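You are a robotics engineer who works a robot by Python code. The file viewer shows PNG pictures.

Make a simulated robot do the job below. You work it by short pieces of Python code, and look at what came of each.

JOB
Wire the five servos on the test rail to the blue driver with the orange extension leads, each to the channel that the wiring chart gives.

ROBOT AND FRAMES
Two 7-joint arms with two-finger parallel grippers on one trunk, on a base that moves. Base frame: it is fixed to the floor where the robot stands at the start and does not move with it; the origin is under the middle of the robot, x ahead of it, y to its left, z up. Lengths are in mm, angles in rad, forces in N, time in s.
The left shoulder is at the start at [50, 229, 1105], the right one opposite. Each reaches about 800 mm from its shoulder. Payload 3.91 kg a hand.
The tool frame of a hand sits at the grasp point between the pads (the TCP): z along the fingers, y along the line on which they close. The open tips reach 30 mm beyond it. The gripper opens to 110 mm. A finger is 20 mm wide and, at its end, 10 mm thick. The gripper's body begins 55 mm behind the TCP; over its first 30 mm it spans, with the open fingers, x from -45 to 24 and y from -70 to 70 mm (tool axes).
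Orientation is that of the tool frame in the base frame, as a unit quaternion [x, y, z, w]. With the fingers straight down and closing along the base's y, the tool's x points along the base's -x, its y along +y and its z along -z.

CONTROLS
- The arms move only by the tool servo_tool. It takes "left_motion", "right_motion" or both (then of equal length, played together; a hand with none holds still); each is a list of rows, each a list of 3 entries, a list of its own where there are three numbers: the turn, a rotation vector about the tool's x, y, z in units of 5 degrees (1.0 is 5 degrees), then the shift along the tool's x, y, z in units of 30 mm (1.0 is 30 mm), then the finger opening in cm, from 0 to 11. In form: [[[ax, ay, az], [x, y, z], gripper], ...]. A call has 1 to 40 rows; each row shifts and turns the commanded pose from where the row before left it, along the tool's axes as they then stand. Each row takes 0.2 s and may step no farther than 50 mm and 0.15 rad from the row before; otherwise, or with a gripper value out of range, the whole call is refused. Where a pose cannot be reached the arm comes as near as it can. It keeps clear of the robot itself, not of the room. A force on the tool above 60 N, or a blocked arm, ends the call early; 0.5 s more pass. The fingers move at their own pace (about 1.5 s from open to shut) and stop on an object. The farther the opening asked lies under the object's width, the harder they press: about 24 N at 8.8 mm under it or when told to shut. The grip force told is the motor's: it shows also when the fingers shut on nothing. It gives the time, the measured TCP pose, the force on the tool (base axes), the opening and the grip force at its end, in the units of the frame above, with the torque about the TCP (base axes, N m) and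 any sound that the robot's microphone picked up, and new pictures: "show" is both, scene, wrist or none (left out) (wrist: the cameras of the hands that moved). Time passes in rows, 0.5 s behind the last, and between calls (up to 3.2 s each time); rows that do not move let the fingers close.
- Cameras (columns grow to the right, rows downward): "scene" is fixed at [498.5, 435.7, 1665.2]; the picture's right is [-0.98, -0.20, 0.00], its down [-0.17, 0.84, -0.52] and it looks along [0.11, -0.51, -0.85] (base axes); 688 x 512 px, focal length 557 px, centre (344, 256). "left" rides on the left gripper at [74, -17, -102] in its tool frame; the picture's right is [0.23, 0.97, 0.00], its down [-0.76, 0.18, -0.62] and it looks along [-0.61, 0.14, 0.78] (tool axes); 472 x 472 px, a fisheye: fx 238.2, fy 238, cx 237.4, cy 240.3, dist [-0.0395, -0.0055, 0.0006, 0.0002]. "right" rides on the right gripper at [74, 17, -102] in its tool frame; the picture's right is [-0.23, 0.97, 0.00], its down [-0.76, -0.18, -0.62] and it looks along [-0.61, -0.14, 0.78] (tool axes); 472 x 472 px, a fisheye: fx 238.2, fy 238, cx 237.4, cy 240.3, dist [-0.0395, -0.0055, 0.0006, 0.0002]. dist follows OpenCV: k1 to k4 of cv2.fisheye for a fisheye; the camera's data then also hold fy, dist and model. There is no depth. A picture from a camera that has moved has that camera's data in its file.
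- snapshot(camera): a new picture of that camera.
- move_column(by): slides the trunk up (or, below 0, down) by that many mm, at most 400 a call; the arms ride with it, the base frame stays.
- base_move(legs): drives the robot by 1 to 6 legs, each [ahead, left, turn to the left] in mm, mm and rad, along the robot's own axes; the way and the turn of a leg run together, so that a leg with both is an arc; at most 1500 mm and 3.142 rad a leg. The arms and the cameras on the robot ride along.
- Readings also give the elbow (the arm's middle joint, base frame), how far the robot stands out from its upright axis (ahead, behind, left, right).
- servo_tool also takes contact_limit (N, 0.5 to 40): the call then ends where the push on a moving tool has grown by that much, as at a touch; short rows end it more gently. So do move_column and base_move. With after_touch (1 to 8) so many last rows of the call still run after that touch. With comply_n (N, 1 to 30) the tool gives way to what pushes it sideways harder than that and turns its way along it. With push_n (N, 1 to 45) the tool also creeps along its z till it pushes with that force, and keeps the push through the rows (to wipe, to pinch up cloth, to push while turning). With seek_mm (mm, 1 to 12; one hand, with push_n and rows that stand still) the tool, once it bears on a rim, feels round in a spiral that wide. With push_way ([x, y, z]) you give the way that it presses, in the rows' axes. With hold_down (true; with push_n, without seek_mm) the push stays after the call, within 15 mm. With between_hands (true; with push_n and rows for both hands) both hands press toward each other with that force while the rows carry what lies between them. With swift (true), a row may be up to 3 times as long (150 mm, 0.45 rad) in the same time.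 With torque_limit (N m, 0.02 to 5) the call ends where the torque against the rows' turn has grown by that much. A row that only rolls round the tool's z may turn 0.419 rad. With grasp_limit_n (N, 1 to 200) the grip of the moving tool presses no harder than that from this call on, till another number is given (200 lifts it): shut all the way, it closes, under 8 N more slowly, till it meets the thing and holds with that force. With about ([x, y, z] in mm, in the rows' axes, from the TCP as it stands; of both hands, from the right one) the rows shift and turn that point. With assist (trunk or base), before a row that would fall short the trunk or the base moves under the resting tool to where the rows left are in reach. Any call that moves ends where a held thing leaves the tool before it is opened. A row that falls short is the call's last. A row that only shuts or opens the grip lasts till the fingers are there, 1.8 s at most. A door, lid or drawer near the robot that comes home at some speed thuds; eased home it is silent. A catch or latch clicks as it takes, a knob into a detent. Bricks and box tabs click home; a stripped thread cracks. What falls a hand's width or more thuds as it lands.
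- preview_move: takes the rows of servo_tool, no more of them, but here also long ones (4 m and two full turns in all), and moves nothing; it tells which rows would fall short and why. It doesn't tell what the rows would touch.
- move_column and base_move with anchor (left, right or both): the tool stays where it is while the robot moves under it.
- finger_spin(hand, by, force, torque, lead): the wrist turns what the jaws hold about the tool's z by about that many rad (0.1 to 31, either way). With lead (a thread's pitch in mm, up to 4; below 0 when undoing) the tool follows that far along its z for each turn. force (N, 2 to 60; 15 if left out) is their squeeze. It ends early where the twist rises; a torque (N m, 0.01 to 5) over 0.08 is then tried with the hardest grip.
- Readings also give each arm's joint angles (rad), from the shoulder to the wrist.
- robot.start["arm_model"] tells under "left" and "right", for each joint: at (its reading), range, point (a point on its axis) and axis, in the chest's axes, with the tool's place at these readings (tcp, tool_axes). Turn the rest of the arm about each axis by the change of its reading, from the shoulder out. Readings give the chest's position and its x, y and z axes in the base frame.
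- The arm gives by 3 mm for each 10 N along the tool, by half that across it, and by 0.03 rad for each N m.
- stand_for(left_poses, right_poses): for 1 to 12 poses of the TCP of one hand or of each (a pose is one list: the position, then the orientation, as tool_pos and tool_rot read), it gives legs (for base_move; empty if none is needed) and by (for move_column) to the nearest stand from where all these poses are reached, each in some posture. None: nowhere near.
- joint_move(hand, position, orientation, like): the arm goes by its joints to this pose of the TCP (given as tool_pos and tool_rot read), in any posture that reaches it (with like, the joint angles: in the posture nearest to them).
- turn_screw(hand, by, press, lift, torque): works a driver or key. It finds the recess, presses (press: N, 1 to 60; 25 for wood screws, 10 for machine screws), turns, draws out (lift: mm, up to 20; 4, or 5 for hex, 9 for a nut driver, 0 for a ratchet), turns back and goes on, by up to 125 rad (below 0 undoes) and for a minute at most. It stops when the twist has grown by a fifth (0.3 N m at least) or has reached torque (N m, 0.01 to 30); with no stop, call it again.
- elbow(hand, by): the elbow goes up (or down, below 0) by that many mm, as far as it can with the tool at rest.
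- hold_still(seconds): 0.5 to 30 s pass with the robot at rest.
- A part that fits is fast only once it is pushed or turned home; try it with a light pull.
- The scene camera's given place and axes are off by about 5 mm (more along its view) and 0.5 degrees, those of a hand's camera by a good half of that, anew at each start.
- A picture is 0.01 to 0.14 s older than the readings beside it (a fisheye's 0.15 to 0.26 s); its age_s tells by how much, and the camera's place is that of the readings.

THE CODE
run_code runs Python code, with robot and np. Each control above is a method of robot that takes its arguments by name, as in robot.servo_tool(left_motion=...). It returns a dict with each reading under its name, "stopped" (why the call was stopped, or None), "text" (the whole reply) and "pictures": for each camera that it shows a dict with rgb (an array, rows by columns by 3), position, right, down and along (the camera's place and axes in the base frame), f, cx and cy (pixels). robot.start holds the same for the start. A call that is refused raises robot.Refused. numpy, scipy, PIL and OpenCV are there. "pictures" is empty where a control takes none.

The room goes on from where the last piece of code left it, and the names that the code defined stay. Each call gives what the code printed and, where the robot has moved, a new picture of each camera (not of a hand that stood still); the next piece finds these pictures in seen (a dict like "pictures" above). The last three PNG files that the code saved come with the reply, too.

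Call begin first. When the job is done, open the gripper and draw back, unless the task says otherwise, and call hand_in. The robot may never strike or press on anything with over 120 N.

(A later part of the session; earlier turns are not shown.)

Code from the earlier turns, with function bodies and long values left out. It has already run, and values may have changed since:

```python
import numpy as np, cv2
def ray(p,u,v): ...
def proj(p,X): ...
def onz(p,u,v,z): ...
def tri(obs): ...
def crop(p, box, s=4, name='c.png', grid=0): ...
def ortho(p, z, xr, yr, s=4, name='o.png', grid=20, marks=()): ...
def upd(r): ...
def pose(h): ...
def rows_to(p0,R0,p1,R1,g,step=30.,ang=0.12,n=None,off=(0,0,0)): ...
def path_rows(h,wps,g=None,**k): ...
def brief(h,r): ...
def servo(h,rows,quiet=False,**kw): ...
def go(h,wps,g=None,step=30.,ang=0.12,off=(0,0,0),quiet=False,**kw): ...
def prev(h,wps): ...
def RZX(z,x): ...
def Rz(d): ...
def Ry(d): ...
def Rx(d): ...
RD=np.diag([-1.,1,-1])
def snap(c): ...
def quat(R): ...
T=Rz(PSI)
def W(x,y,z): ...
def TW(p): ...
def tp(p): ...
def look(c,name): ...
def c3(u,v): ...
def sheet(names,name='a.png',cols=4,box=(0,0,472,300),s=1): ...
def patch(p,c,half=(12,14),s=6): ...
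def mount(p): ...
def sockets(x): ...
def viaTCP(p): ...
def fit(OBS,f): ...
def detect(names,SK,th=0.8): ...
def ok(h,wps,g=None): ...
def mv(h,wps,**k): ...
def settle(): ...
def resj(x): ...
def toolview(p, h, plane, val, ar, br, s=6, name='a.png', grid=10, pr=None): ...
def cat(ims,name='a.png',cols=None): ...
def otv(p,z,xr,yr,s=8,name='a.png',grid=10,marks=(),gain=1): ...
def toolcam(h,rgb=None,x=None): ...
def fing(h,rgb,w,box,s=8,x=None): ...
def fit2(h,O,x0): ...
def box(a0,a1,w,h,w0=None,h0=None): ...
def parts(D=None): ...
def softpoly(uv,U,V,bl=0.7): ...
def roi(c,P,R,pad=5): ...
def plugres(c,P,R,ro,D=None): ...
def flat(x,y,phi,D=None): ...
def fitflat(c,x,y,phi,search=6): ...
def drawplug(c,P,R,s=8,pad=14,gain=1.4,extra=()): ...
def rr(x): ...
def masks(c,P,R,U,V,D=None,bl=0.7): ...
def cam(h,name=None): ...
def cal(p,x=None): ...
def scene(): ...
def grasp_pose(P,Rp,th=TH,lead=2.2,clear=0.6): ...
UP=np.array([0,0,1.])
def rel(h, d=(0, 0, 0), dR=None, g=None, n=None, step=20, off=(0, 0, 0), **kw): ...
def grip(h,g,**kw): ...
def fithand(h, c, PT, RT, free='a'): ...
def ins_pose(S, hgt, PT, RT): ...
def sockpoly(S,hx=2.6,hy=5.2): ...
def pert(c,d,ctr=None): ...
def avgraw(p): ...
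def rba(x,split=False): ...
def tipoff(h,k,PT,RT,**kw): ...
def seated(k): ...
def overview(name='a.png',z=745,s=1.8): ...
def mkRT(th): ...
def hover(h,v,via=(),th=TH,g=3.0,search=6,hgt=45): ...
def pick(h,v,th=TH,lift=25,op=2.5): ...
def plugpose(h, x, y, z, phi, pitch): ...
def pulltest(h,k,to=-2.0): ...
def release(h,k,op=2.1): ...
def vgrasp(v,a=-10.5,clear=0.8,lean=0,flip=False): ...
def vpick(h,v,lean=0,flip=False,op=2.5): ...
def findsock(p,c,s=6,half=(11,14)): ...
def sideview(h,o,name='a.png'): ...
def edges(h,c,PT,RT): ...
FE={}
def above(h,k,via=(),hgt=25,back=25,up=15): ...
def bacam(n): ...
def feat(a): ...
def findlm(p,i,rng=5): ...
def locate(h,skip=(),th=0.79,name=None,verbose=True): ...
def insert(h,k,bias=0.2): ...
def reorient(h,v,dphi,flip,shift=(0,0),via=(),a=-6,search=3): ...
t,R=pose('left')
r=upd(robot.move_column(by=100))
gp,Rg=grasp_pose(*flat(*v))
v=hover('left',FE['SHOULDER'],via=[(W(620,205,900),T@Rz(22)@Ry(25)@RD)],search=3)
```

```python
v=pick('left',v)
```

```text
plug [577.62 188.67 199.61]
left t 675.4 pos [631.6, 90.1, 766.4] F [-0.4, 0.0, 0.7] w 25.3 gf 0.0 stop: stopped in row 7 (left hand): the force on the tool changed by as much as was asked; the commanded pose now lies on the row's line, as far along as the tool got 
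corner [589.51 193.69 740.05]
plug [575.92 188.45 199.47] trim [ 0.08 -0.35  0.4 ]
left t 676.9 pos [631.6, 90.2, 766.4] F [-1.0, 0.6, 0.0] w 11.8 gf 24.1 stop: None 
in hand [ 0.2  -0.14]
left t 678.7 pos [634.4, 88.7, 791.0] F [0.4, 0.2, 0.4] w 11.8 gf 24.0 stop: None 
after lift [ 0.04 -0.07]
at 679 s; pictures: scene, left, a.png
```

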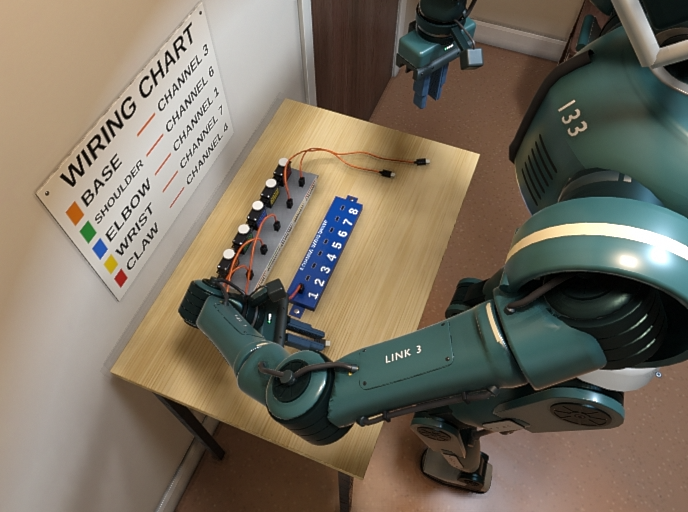

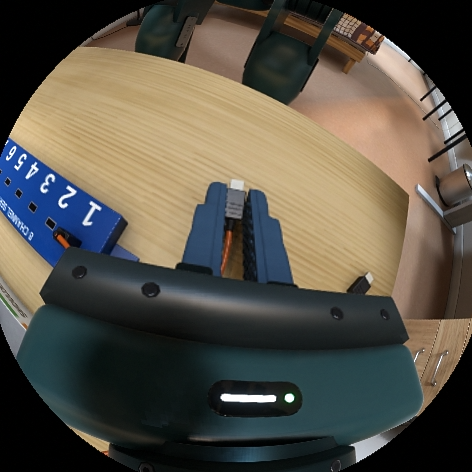

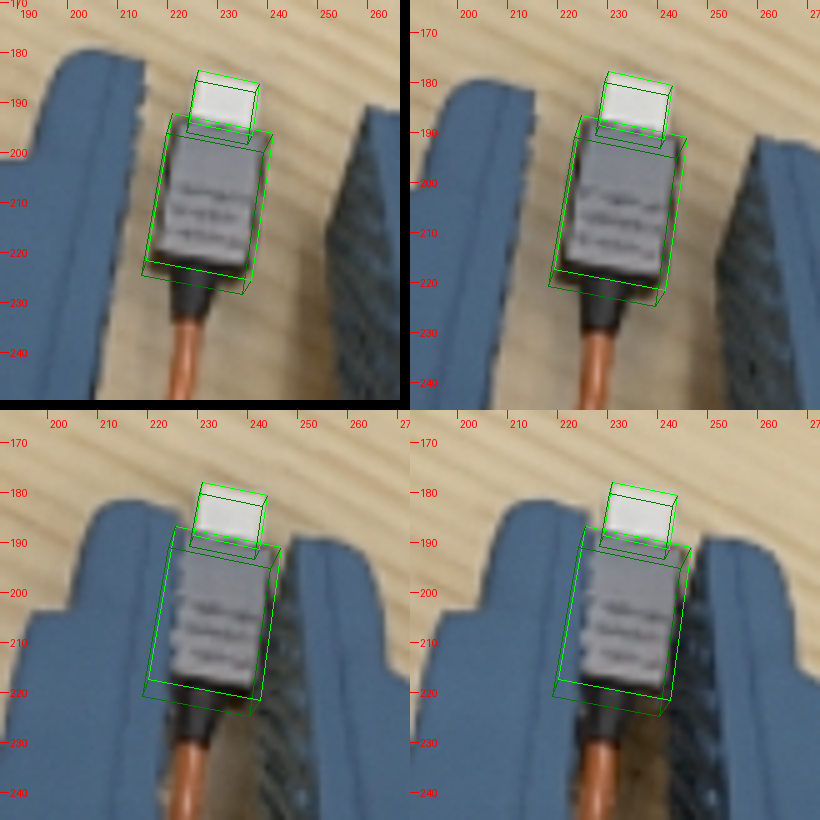

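```python
mv('left',[plugpose('left',590,185,830,199,20),plugpose('left',605,140,900,190,55),plugpose('left',605,40,910,180,80),plugpose('left',610,-100,860,180,90)],step=12,ang=0.07,contact_limit=4)
e=above('left',5,via=[plugpose('left',615,-100,820,180,90)])
```

```text
left t 696.2 pos [559.6, -201.8, 891.4] F [0.8, 0.5, 0.3] w 11.9 gf 24.0 stop: None 
   err [-0.5  -0.31 -0.8 ] deg [0.06 0.03 0.41] q [1.274, -0.117, -1.918, 1.773, -2.527, 1.635, -1.096] elb [589.4, 69.6, 1121.3]
left t 698.6 pos [622.7, -150.9, 824.2] F [0.2, -0.3, -0.1] w 11.9 gf 23.9 stop: None 
   err [ 0.94 -0.08  1.97] deg [ 0.03  0.04 -0.2 ] q [1.232, 0.059, -2.051, 1.696, -2.658, 1.384, -1.124] elb [603.1, 123.5, 1104.5]
 locate left s2 s3 s4 s5 s6 s7 s8 d1 d2 d3 d4 d5 d6 d7 d8 med 0.06 rms 0.14 vs reading [-1.58  0.19 -0.26]
 tip-S [-0.68  0.36 26.39] rot err deg [ 0.04  0.32 -0.18]
at 699 s; pictures: scene, left, a.png
```

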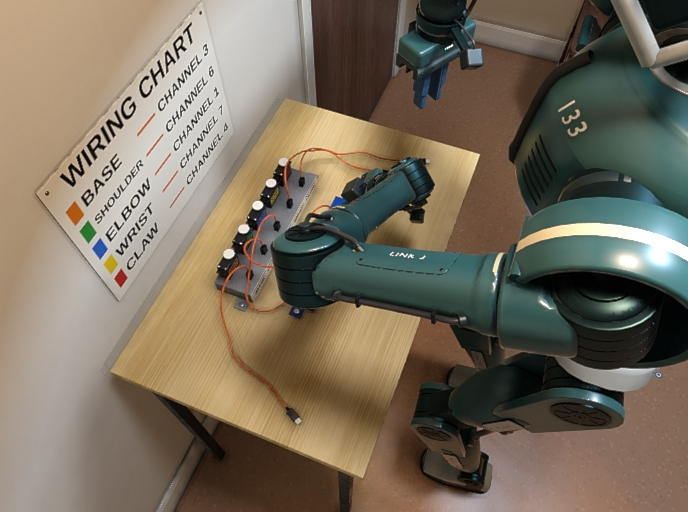

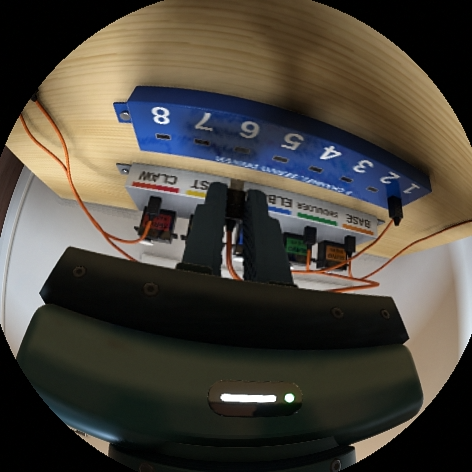

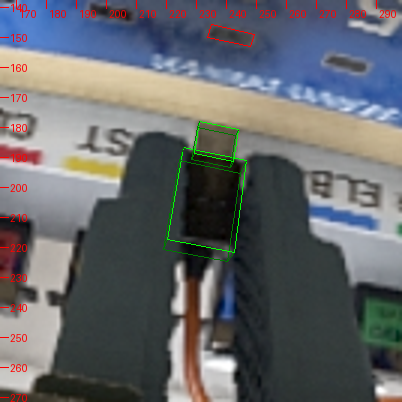

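```python
if insert('left',5): print(pulltest('left',5))
```

```text
tip-S [-0.68  0.37 26.39] rot err deg [ 0.04  0.32 -0.18]
 locate left s2 s3 s4 s5 s6 s8 d1 d2 d3 d4 d5 d6 d7 d8 med 0.07 rms 0.11 vs reading [ 0.36 -0.65 -0.51]
 tip-S [-0.31 -1.18  7.1 ] rot err deg [ 0.01  0.41 -0.22]
 tip-S [0.56 0.59 3.01] rot err deg [ 0.05  0.33 -0.19]
 tip-S [0.64 0.59 4.09] rot err deg [ 0.04  0.33 -0.19]
 tip-S [0.58 0.62 3.  ] rot err deg [ 0.05  0.29 -0.18]
 tip-S [-0.48  0.19  2.98] rot err deg [ 0.05  0.34 -0.2 ]
left t 708.0 pos [622.9, -151.1, 794.3] F [0.2, -0.6, -1.9] w 11.9 gf 24.4 stop: stopped in row 13 (left hand): the force on the tool changed by as much as was asked; the commanded pose now lies on the row's line, as far along as the tool got 
 tip-S [ 0.31 -0.01 -3.71] rot err deg [ 0.05  0.35 -0.18]
left t 712.9 pos [623.1, -150.4, 789.3] F [0.2, 1.3, 2.0] w 11.9 gf 24.2 stop: stopped in row 18 (left hand): the force on the tool changed by as much as was asked; the commanded pose now lies on the row's line, as far along as the tool got SOUND [('heard', 'snap')]
 tip-S [ 0.45 -0.11 -8.93] rot err deg [-0.06 -0.13  0.1 ]
snap True depth -8.933395634487624
  Fz -2.4 
 tip-S [ 0.46 -0.08 -8.93] rot err deg [-0.06  0.01  0.08]
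(-2.4, np.float64(-8.934446379502447))
at 715 s; pictures: scene, left, a.png
```

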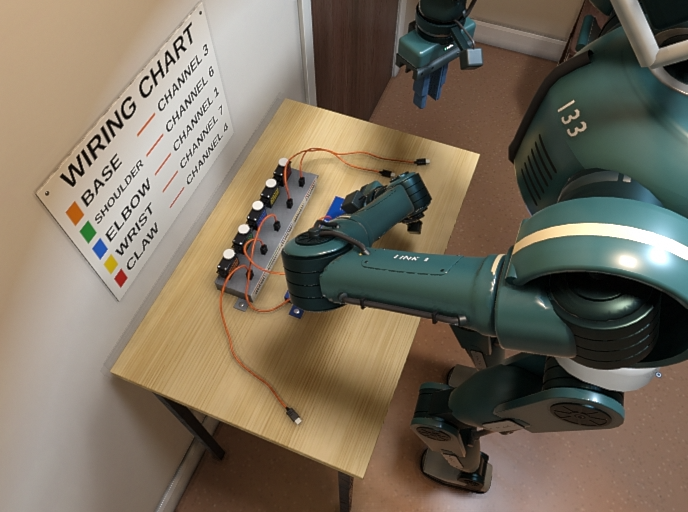

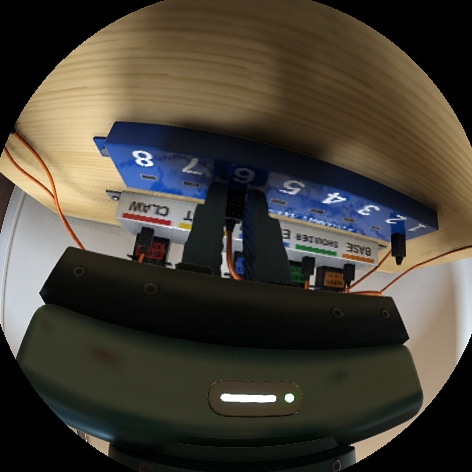

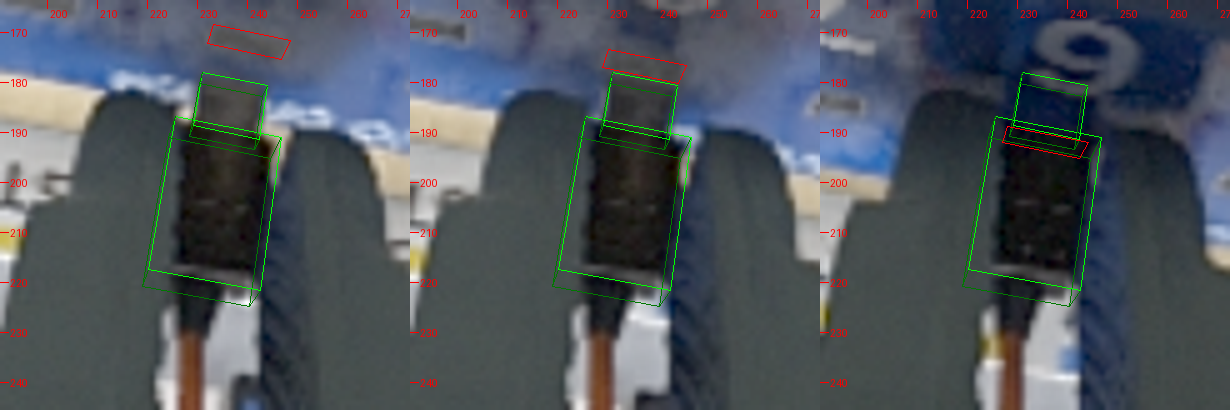

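```python
release('left',5)
mv('left',[(W(570,-40,880),T@Ry(-20)@RD),(W(560,40,960),T@RD)],quiet=True,step=15); settle(); c=cam('left')
mv('left',[(W(560,250,980),T@Rz(0)@RD),(W(520,440,1060),T@Rz(10)@RD)],quiet=True); settle()
cs=scene(); cat([crop(cs,(190,130,400,340),4,None),crop(c,(130,60,340,270),4,None)])
```

```text
left t 716.2 pos [623.0, -150.2, 789.3] F [-0.1, 0.7, -1.0] w 21.2 gf 0.1 stop: None 
left t 719.2 pos [594.1, -145.6, 825.7] F [0.2, 0.7, 0.2] w 21.2 gf 0.0 stop: None 
 locate left s2 s3 s4 s5 s7 s8 d1 d2 d3 d4 d5 d6 d7 d8 med 0.09 rms 0.10 vs reading [-1.71 -0.23  0.93]
at 727 s; pictures: scene, left, b.png, a.png
```

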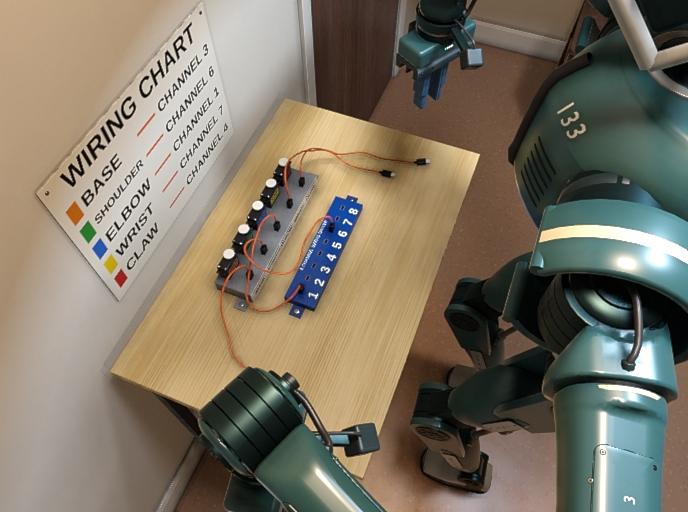

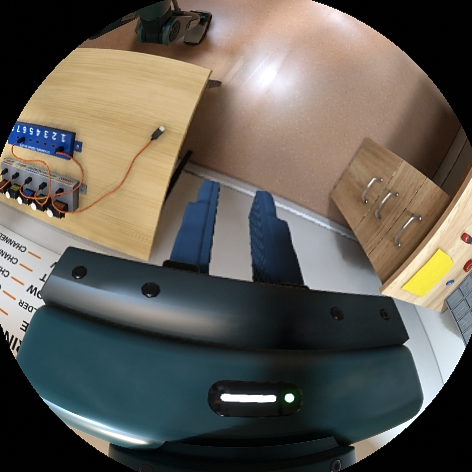

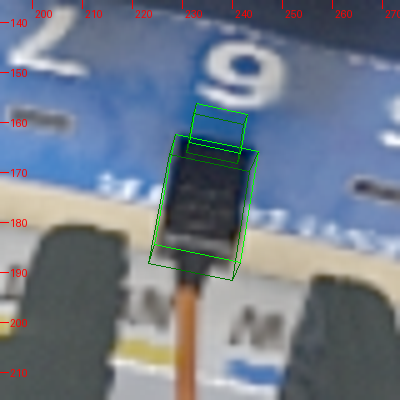

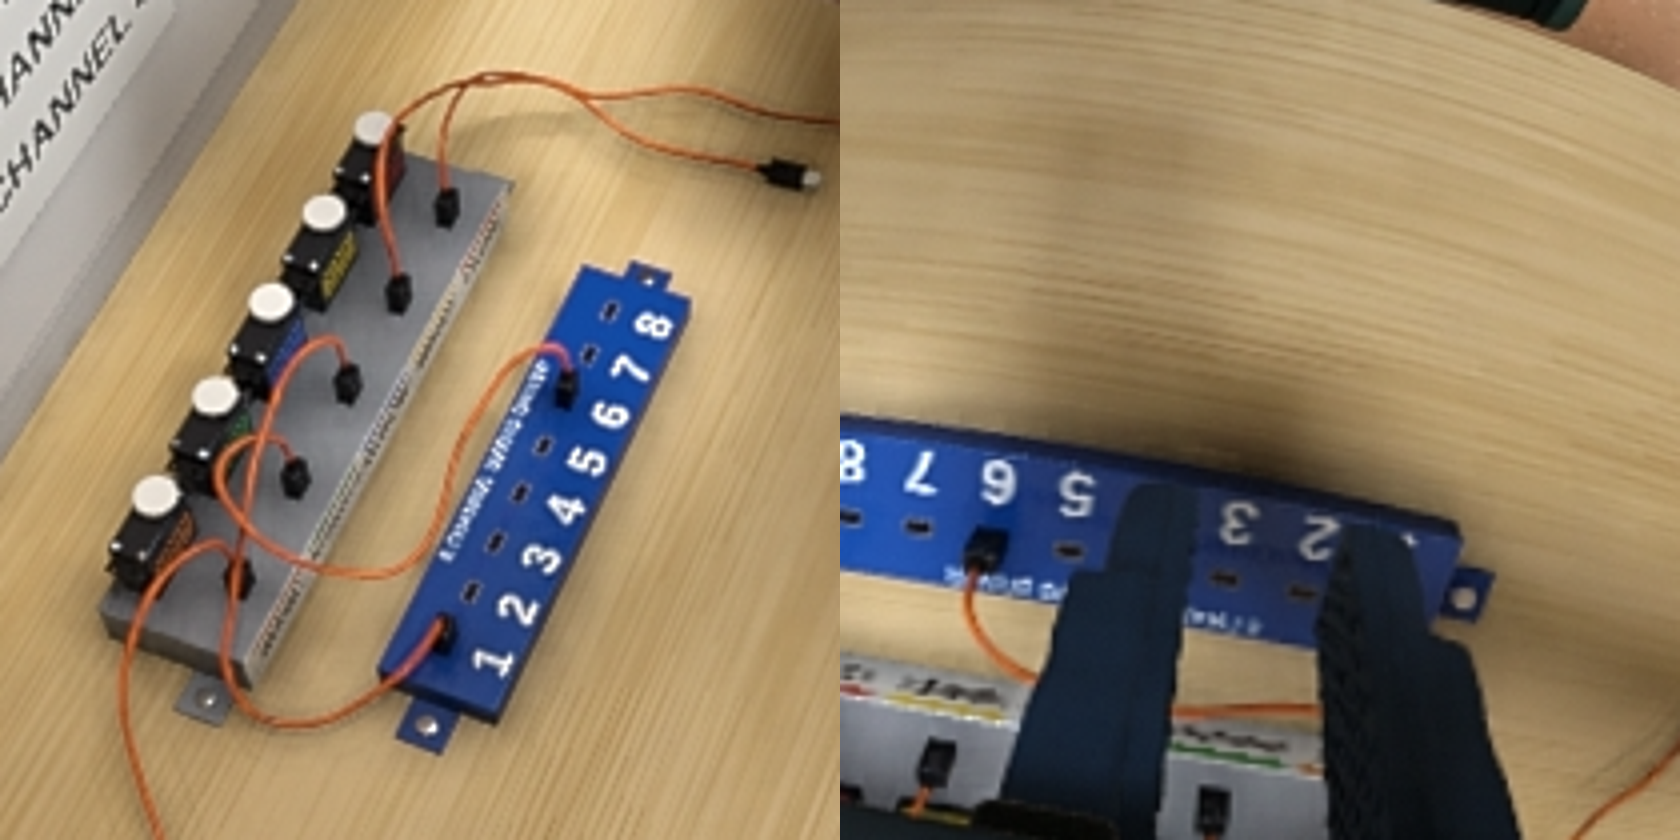

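```python
FE['BASE']=reorient('left',FE['BASE'],58,True,shift=(-8,-50),via=[(W(570,360,960),T@Rz(90)@RD)])
```

```text
[576.3  319.97 151.68]
tip z 739.7010793232644
left t 738.0 pos [628.3, 210.6, 769.7] F [0.6, 1.0, 0.0] w 12.0 gf 19.2 stop: None 
now [567.77 247.52 194.21]
at 747 s; pictures: scene, left, a.png
```

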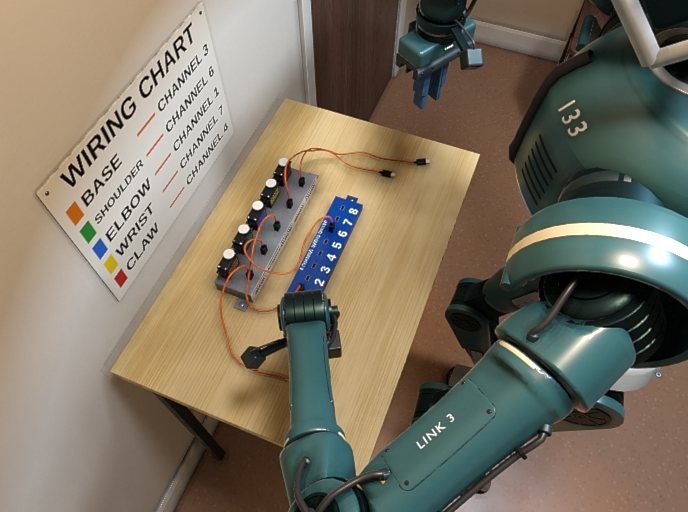

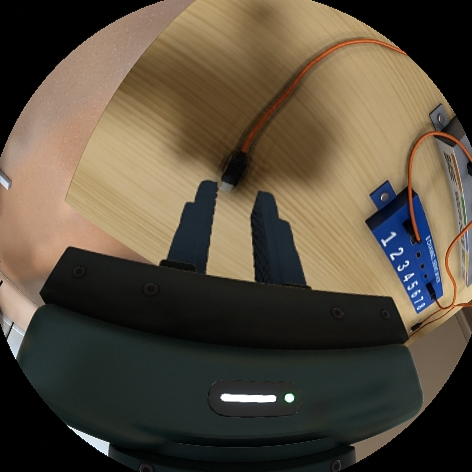

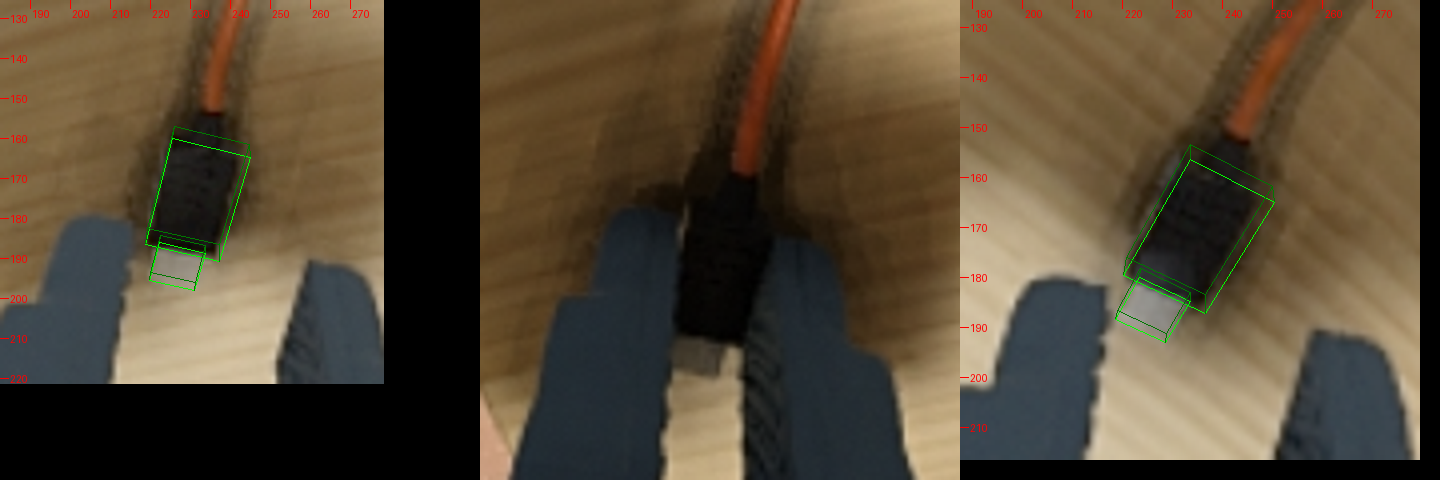

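```python
t,R=pose('left')
mv('left',[(t+UP*80,R),(W(600,270,900),T@Rz(110)@RD),(W(600,260,900),T@Rz(15)@RD)],quiet=True)
v=hover('left',FE['BASE'],via=[(W(605,258,880),T@Rz(15)@Ry(25)@RD)],search=3)
```

```text
left t 755.4 pos [634.1, 145.4, 812.8] F [-1.4, -0.3, 0.5] w 30.1 gf 0.0 stop: None 
   err [-0.2  -1.01  0.85] deg [-0.42  0.5   0.03] q [1.07, 0.613, -1.696, 1.011, -1.161, 1.747, -2.543] elb [571.1, 295.1, 1090.4]
plug [565.74 247.05 197.76]
at 756 s; pictures: scene, left, a.png
```

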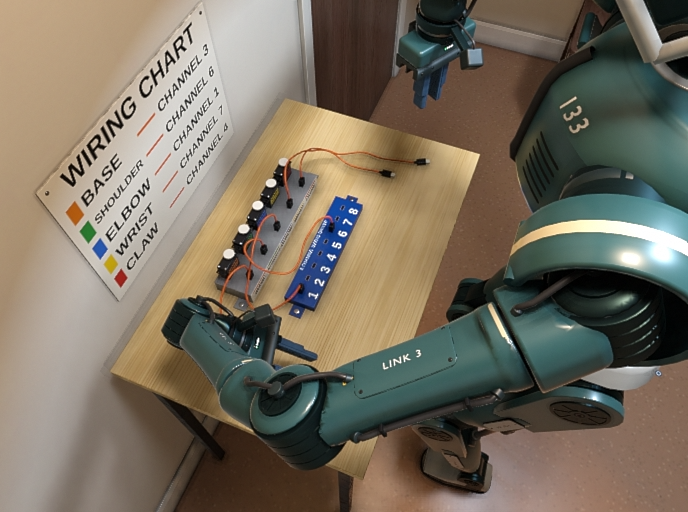

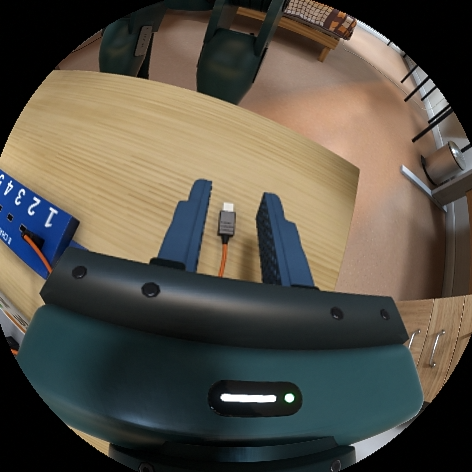

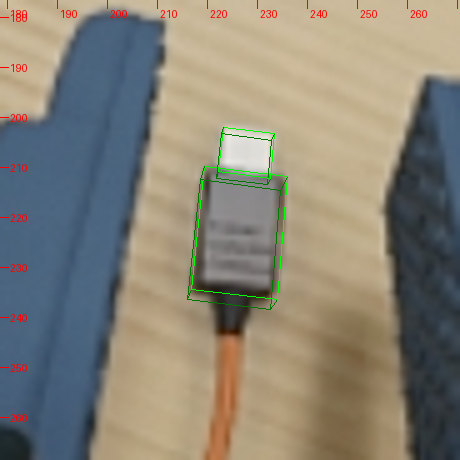

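```python
v=pick('left',v)
```

```text
plug [565.44 247.15 198.45]
left t 760.2 pos [632.3, 148.1, 767.2] F [-0.3, -0.1, 1.4] w 25.2 gf 0.1 stop: stopped in row 8 (left hand): the force on the tool changed by as much as was asked; the commanded pose now lies on the row's line, as far along as the tool got 
corner [580.   251.22 740.8 ]
plug [565.44 246.81 197.86] trim [-0.64 -0.07  0.35]
left t 761.5 pos [632.3, 148.2, 767.3] F [-0.3, -0.5, 0.0] w 12.1 gf 24.0 stop: None 
in hand [ 0.86 -0.12]
left t 763.3 pos [632.2, 148.5, 791.0] F [-0.2, 0.1, 0.2] w 12.1 gf 24.0 stop: None 
after lift [ 0.02 -0.01]
at 764 s; pictures: scene, left, a.png
```

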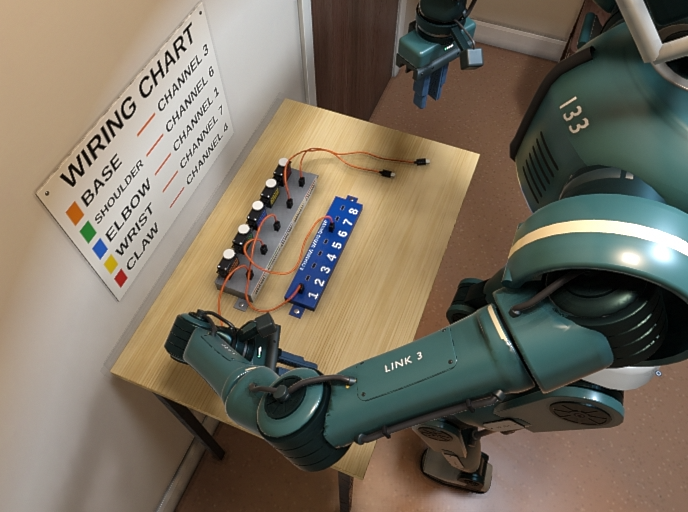

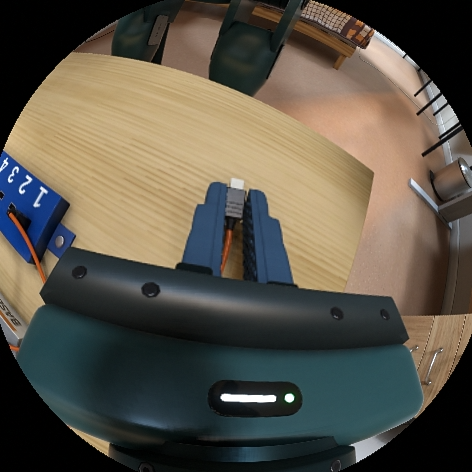

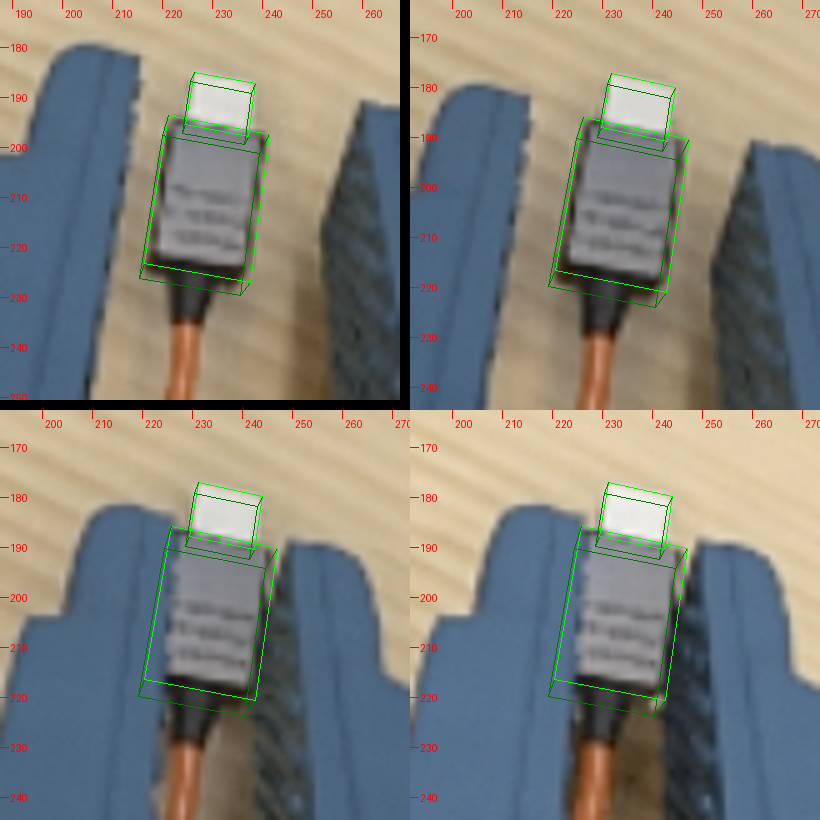

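```python
mv('left',[plugpose('left',580,235,830,197,20),plugpose('left',605,180,900,190,55),plugpose('left',615,80,900,180,85),plugpose('left',615,45,850,180,90)],step=12,ang=0.07,contact_limit=4)
e=above('left',2)
```

```text
left t 777.7 pos [591.1, -60.9, 884.4] F [0.2, 0.0, 1.0] w 12.1 gf 23.8 stop: None 
   err [ 0.65 -1.31  1.54] deg [ 0.21  0.02 -0.02] q [1.194, 0.382, -1.939, 2.143, -2.775, 1.602, -1.196] elb [599.0, 224.9, 1108.9]
left t 779.4 pos [638.4, -64.2, 822.5] F [0.3, -0.5, -0.6] w 12.1 gf 24.3 stop: None 
   err [ 1.36  0.97 -0.39] deg [-0.23 -0.09 -0.18] q [1.143, 0.377, -1.988, 1.887, -2.843, 1.363, -1.225] elb [594.0, 223.2, 1091.4]
 locate left s2 s3 s4 s5 s7 s8 d1 d2 d3 d4 d5 d6 d7 d8 med 0.06 rms 0.10 vs reading [-0.65 -0.54 -0.15]
 tip-S [ 0.    0.72 24.28] rot err deg [-0.17 -0.05 -0.06]
at 780 s; pictures: scene, left, a.png
```

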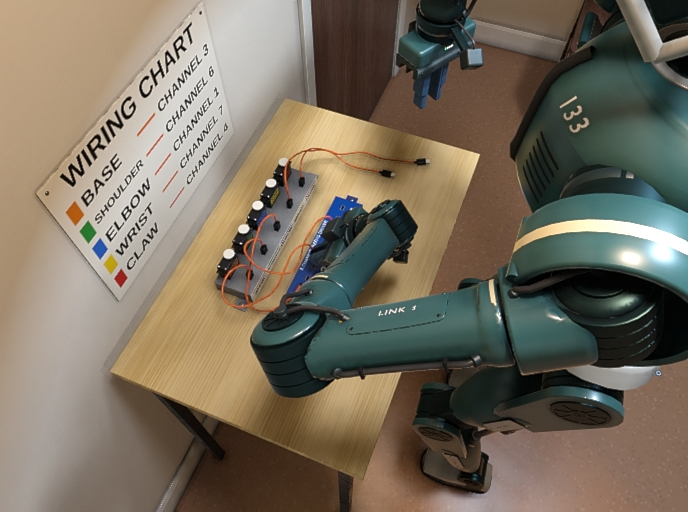

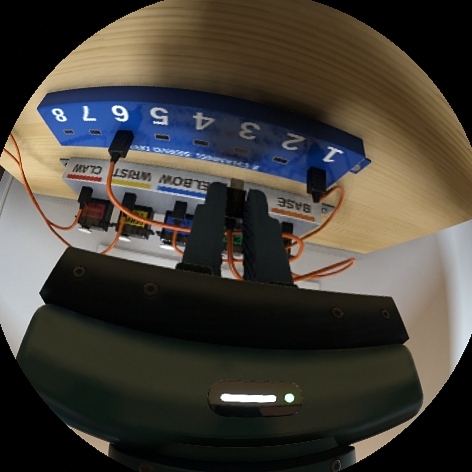

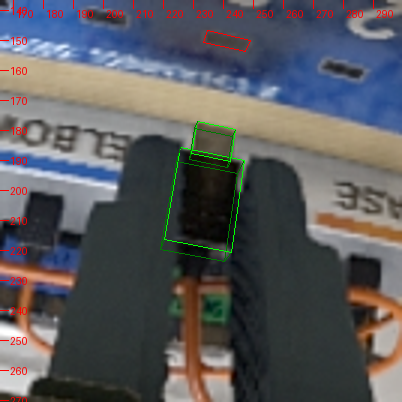

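```python
r=upd(robot.elbow(hand='left',by=60)); print(r['left_joint angles'],r['left_elbow'],r['stopped']); settle()
assert ok('left',[(pose('left')[0]-UP*38,None)]) and abs(r['left_joint angles'][4])<2.75
if insert('left',2): print(pulltest('left',2))
```

```text
[1.395, 0.222, -2.281, 1.887, -2.71, 1.26, -0.939] [621.5, 174.9, 1155.3] None
 tip-S [-0.1   0.36 24.  ] rot err deg [-0.14  0.05 -0.03]
 locate left s2 s3 s4 s5 s7 s8 d1 d2 d3 d4 d5 d6 d7 d8 med 0.07 rms 0.20 vs reading [-1.01 -0.73 -0.84]
 tip-S [-0.37  1.05  6.92] rot err deg [-0.17  0.13 -0.06]
 tip-S [0.02 0.16 3.14] rot err deg [-0.16  0.08 -0.07]
left t 787.6 pos [637.5, -65.7, 794.4] F [0.1, -0.2, 0.8] w 12.1 gf 23.9 stop: stopped in row 14 (left hand): the force on the tool changed by as much as was asked; the commanded pose now lies on the row's line, as far along as the tool got 
 tip-S [ 0.86 -0.3  -2.74] rot err deg [-0.27 -0.17  0.02]
left t 792.6 pos [637.7, -64.6, 789.5] F [1.3, 0.4, 1.7] w 12.1 gf 24.0 stop: stopped in row 19 (left hand): the force on the tool changed by as much as was asked; the commanded pose now lies on the row's line, as far along as the tool got SOUND [('heard', 'snap')]
 tip-S [ 0.92 -0.26 -8.95] rot err deg [-0.04 -0.22  0.16]
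snap True depth -8.949269799396234
  Fz 0.1   Fz -2.2 
 tip-S [ 0.9  -0.27 -8.94] rot err deg [-0.06  0.01  0.14]
(-2.2, np.float64(-8.942950875947076))
at 796 s; pictures: scene, left, a.png
```

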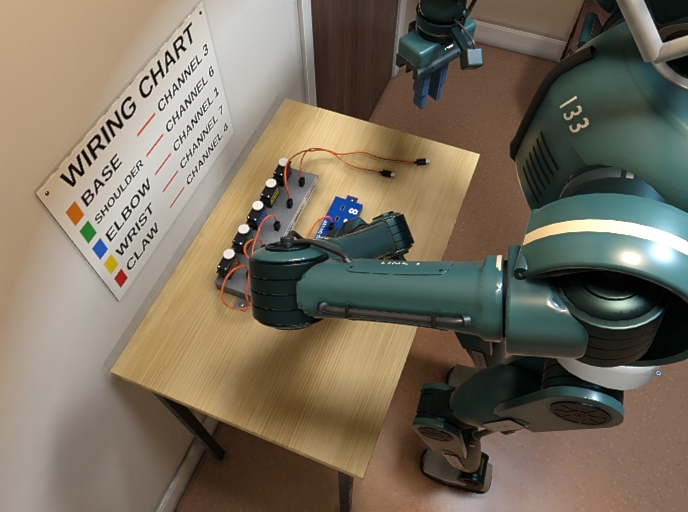

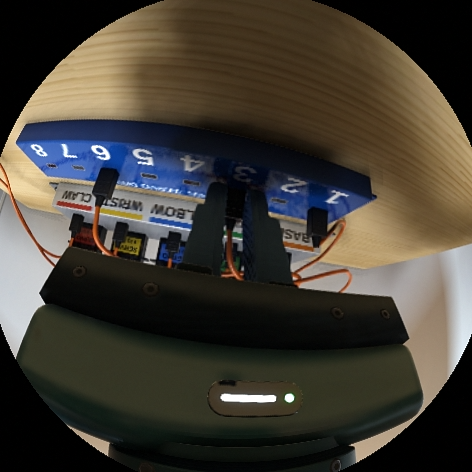

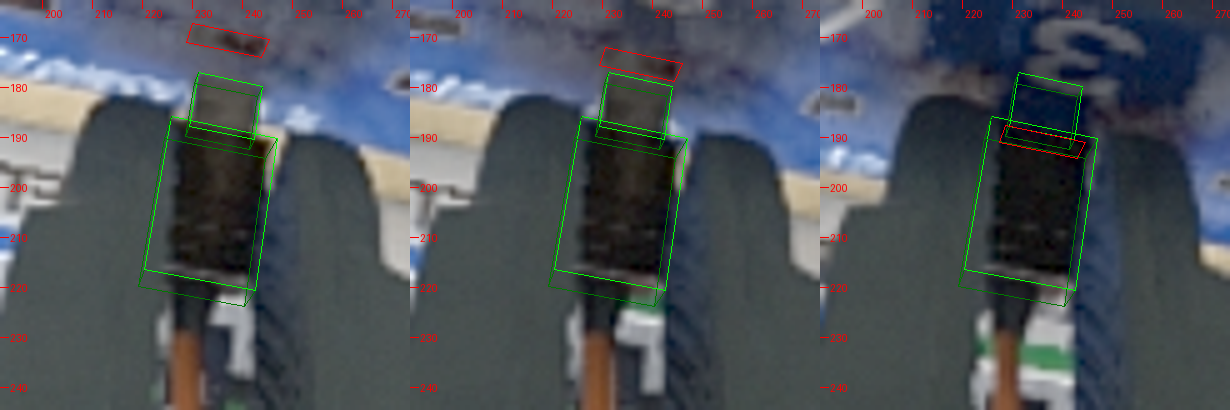

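```python
release('left',2)
mv('left',[(W(570,48,880),T@Ry(-20)@RD),(W(560,120,960),T@RD)],quiet=True,step=15)
mv('left',[(W(560,280,1000),T@Rz(10)@RD),(W(500,460,1080),T@Rz(30)@RD)],quiet=True); settle()
mv('right',[(W(680,-200,990),T@Rz(-10)@RD)],quiet=True); settle(); c=cam('right')
cs=scene(); cat([crop(cs,(200,130,440,340),4,None),crop(c,(130,40,370,250),4,None)])
```

```text
left t 796.5 pos [638.1, -64.7, 789.8] F [0.0, 0.8, -0.2] w 20.9 gf 0.0 stop: None 
left t 799.4 pos [608.6, -58.9, 828.3] F [-0.4, 0.1, 1.0] w 20.9 gf 0.0 stop: None 
 locate left s2 s4 s5 s7 s8 d1 d2 d3 d4 d5 d6 d7 d8 med 0.07 rms 0.10 vs reading [-0.41 -0.67 -0.54]
at 809 s; pictures: scene, right, left, b.png, a.png
```

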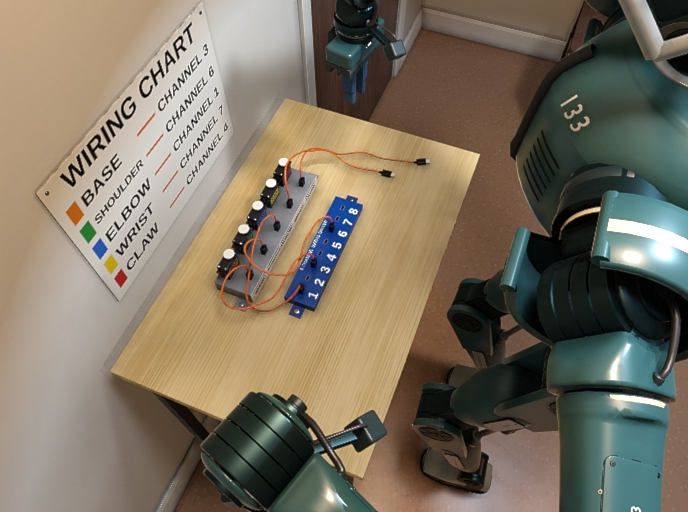

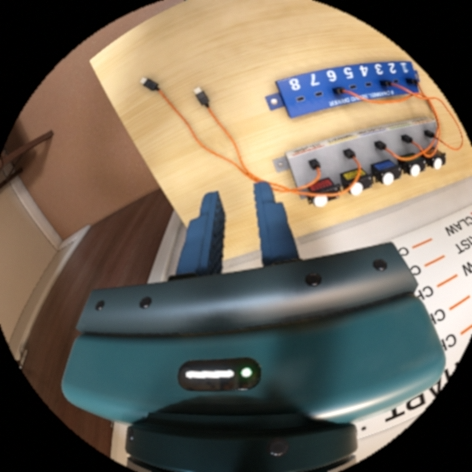

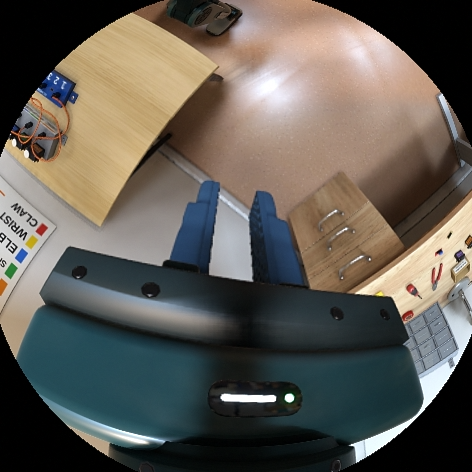

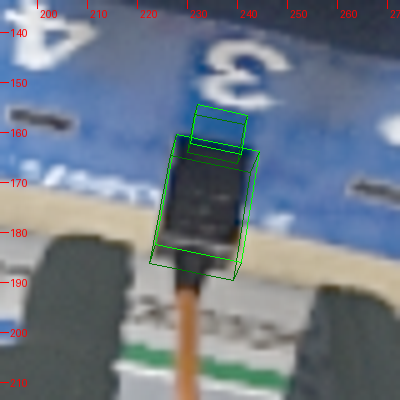

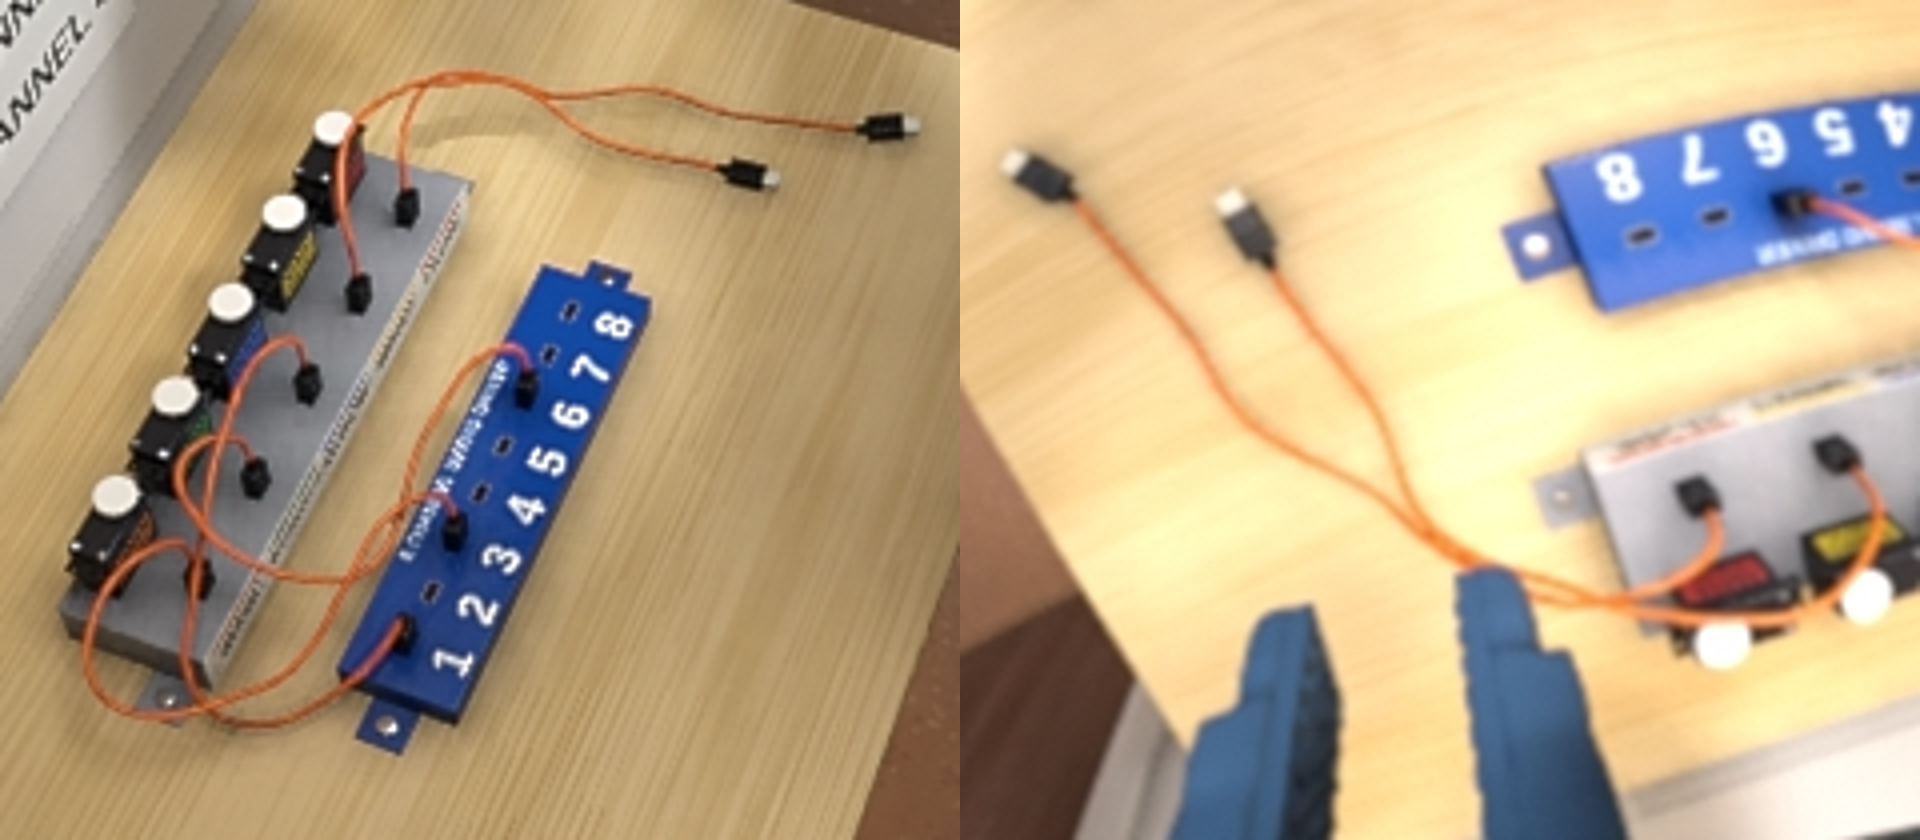

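```python
FE['WRIST']=reorient('right',FE['WRIST']-[0,0,360],-38,True,shift=(-15,18),via=[(W(600,-230,940),T@Rz(-90)@RD)])
```

```text
[ 601.93 -223.17 -176.03]
tip z 739.3002997871511
right t 820.3 pos [557.3, -324.9, 769.2] F [0.3, 0.3, 0.2] w 12.2 gf 18.0 stop: None 
now [ 589.38 -190.79 -198.17]
at 828 s; pictures: scene, right, a.png
```

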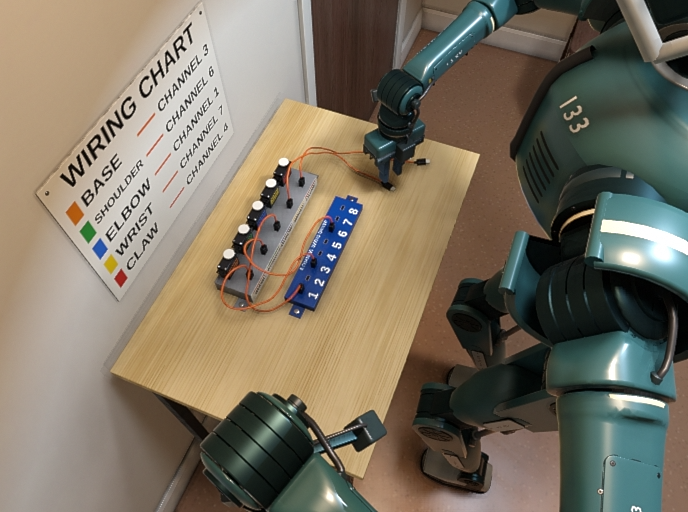

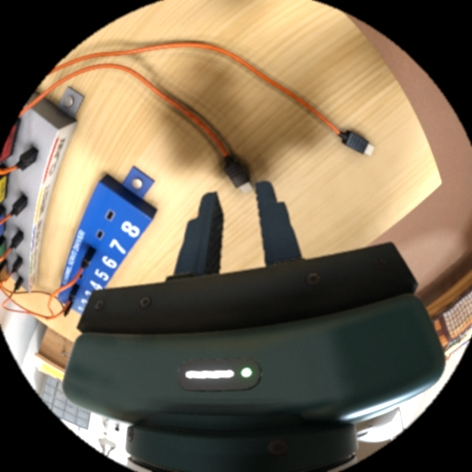

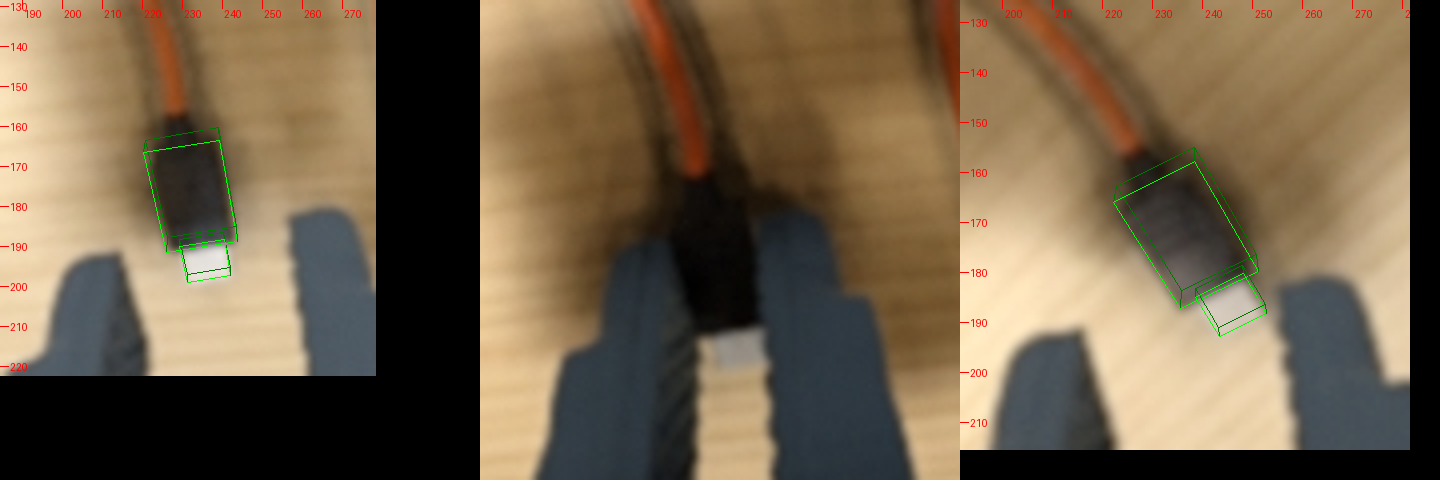

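```python
t,R=pose('right')
mv('right',[(t+UP*90,R),(W(600,-220,910),T@Rz(-115)@RD),(W(610,-210,910),T@Rz(-18)@RD)],quiet=True)
v=hover('right',FE['WRIST'],via=[(W(620,-205,880),T@Rz(-18)@Ry(25)@RD)],search=3)
```

```text
right t 837.0 pos [574.2, -307.5, 814.3] F [0.5, 0.5, -0.3] w 30.1 gf 0.1 stop: None 
   err [-0.76 -1.15  2.35] deg [-0.16 -0.1  -0.  ] q [1.044, 0.483, -1.609, 0.922, -1.171, 1.745, -2.433] elb [455.3, -444.5, 1080.9]
plug [ 587.97 -190.07 -198.06]
at 837 s; pictures: scene, right, a.png
```

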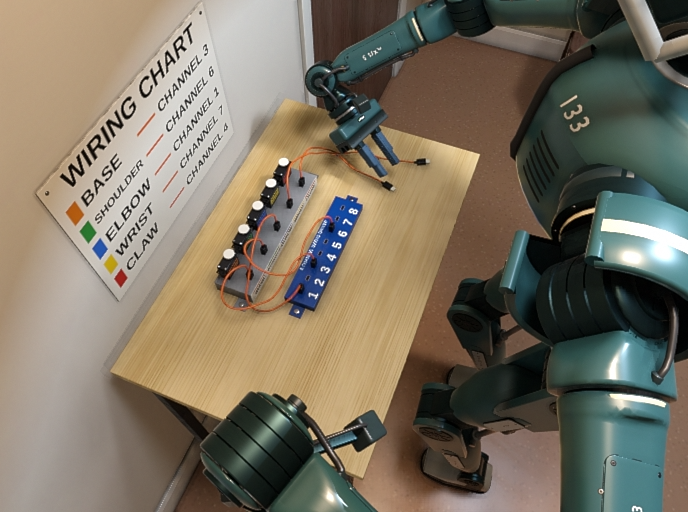

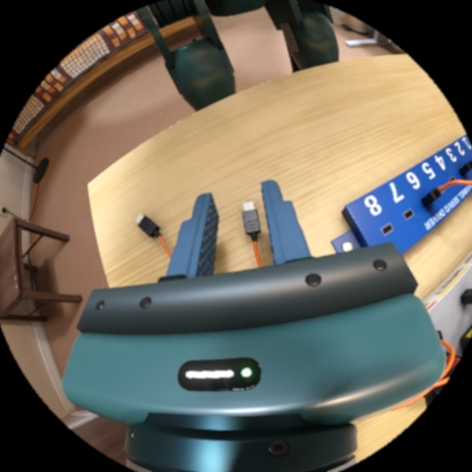

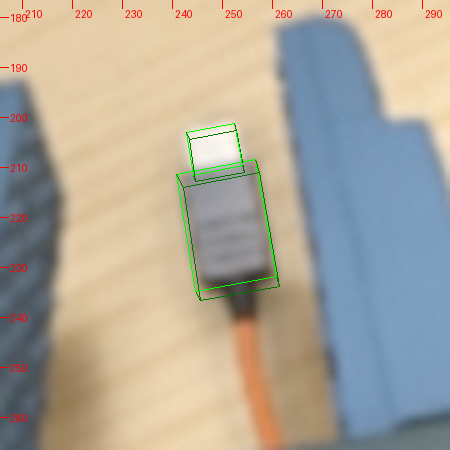

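```python
v=pick('right',v)
```

```text
plug [ 587.46 -190.27 -196.99]
right t 841.7 pos [574.2, -306.4, 765.5] F [-0.2, 0.5, 0.0] w 25.3 gf 0.2 stop: stopped in row 8 (right hand): the force on the tool changed by as much as was asked; the commanded pose now lies on the row's line, as far along as the tool got 
corner [ 602.4  -195.89  739.12]
plug [ 587.88 -191.37 -196.73] trim [-0.53  0.47  0.37]
right t 842.9 pos [574.2, -306.6, 765.5] F [0.1, -0.4, -0.4] w 12.0 gf 23.9 stop: None 
in hand [0.99 0.12]
right t 844.6 pos [575.0, -304.0, 791.9] F [-0.2, -0.5, 0.2] w 12.0 gf 24.5 stop: None 
after lift [ 0.01 -0.01]
at 845 s; pictures: scene, right, a.png
```

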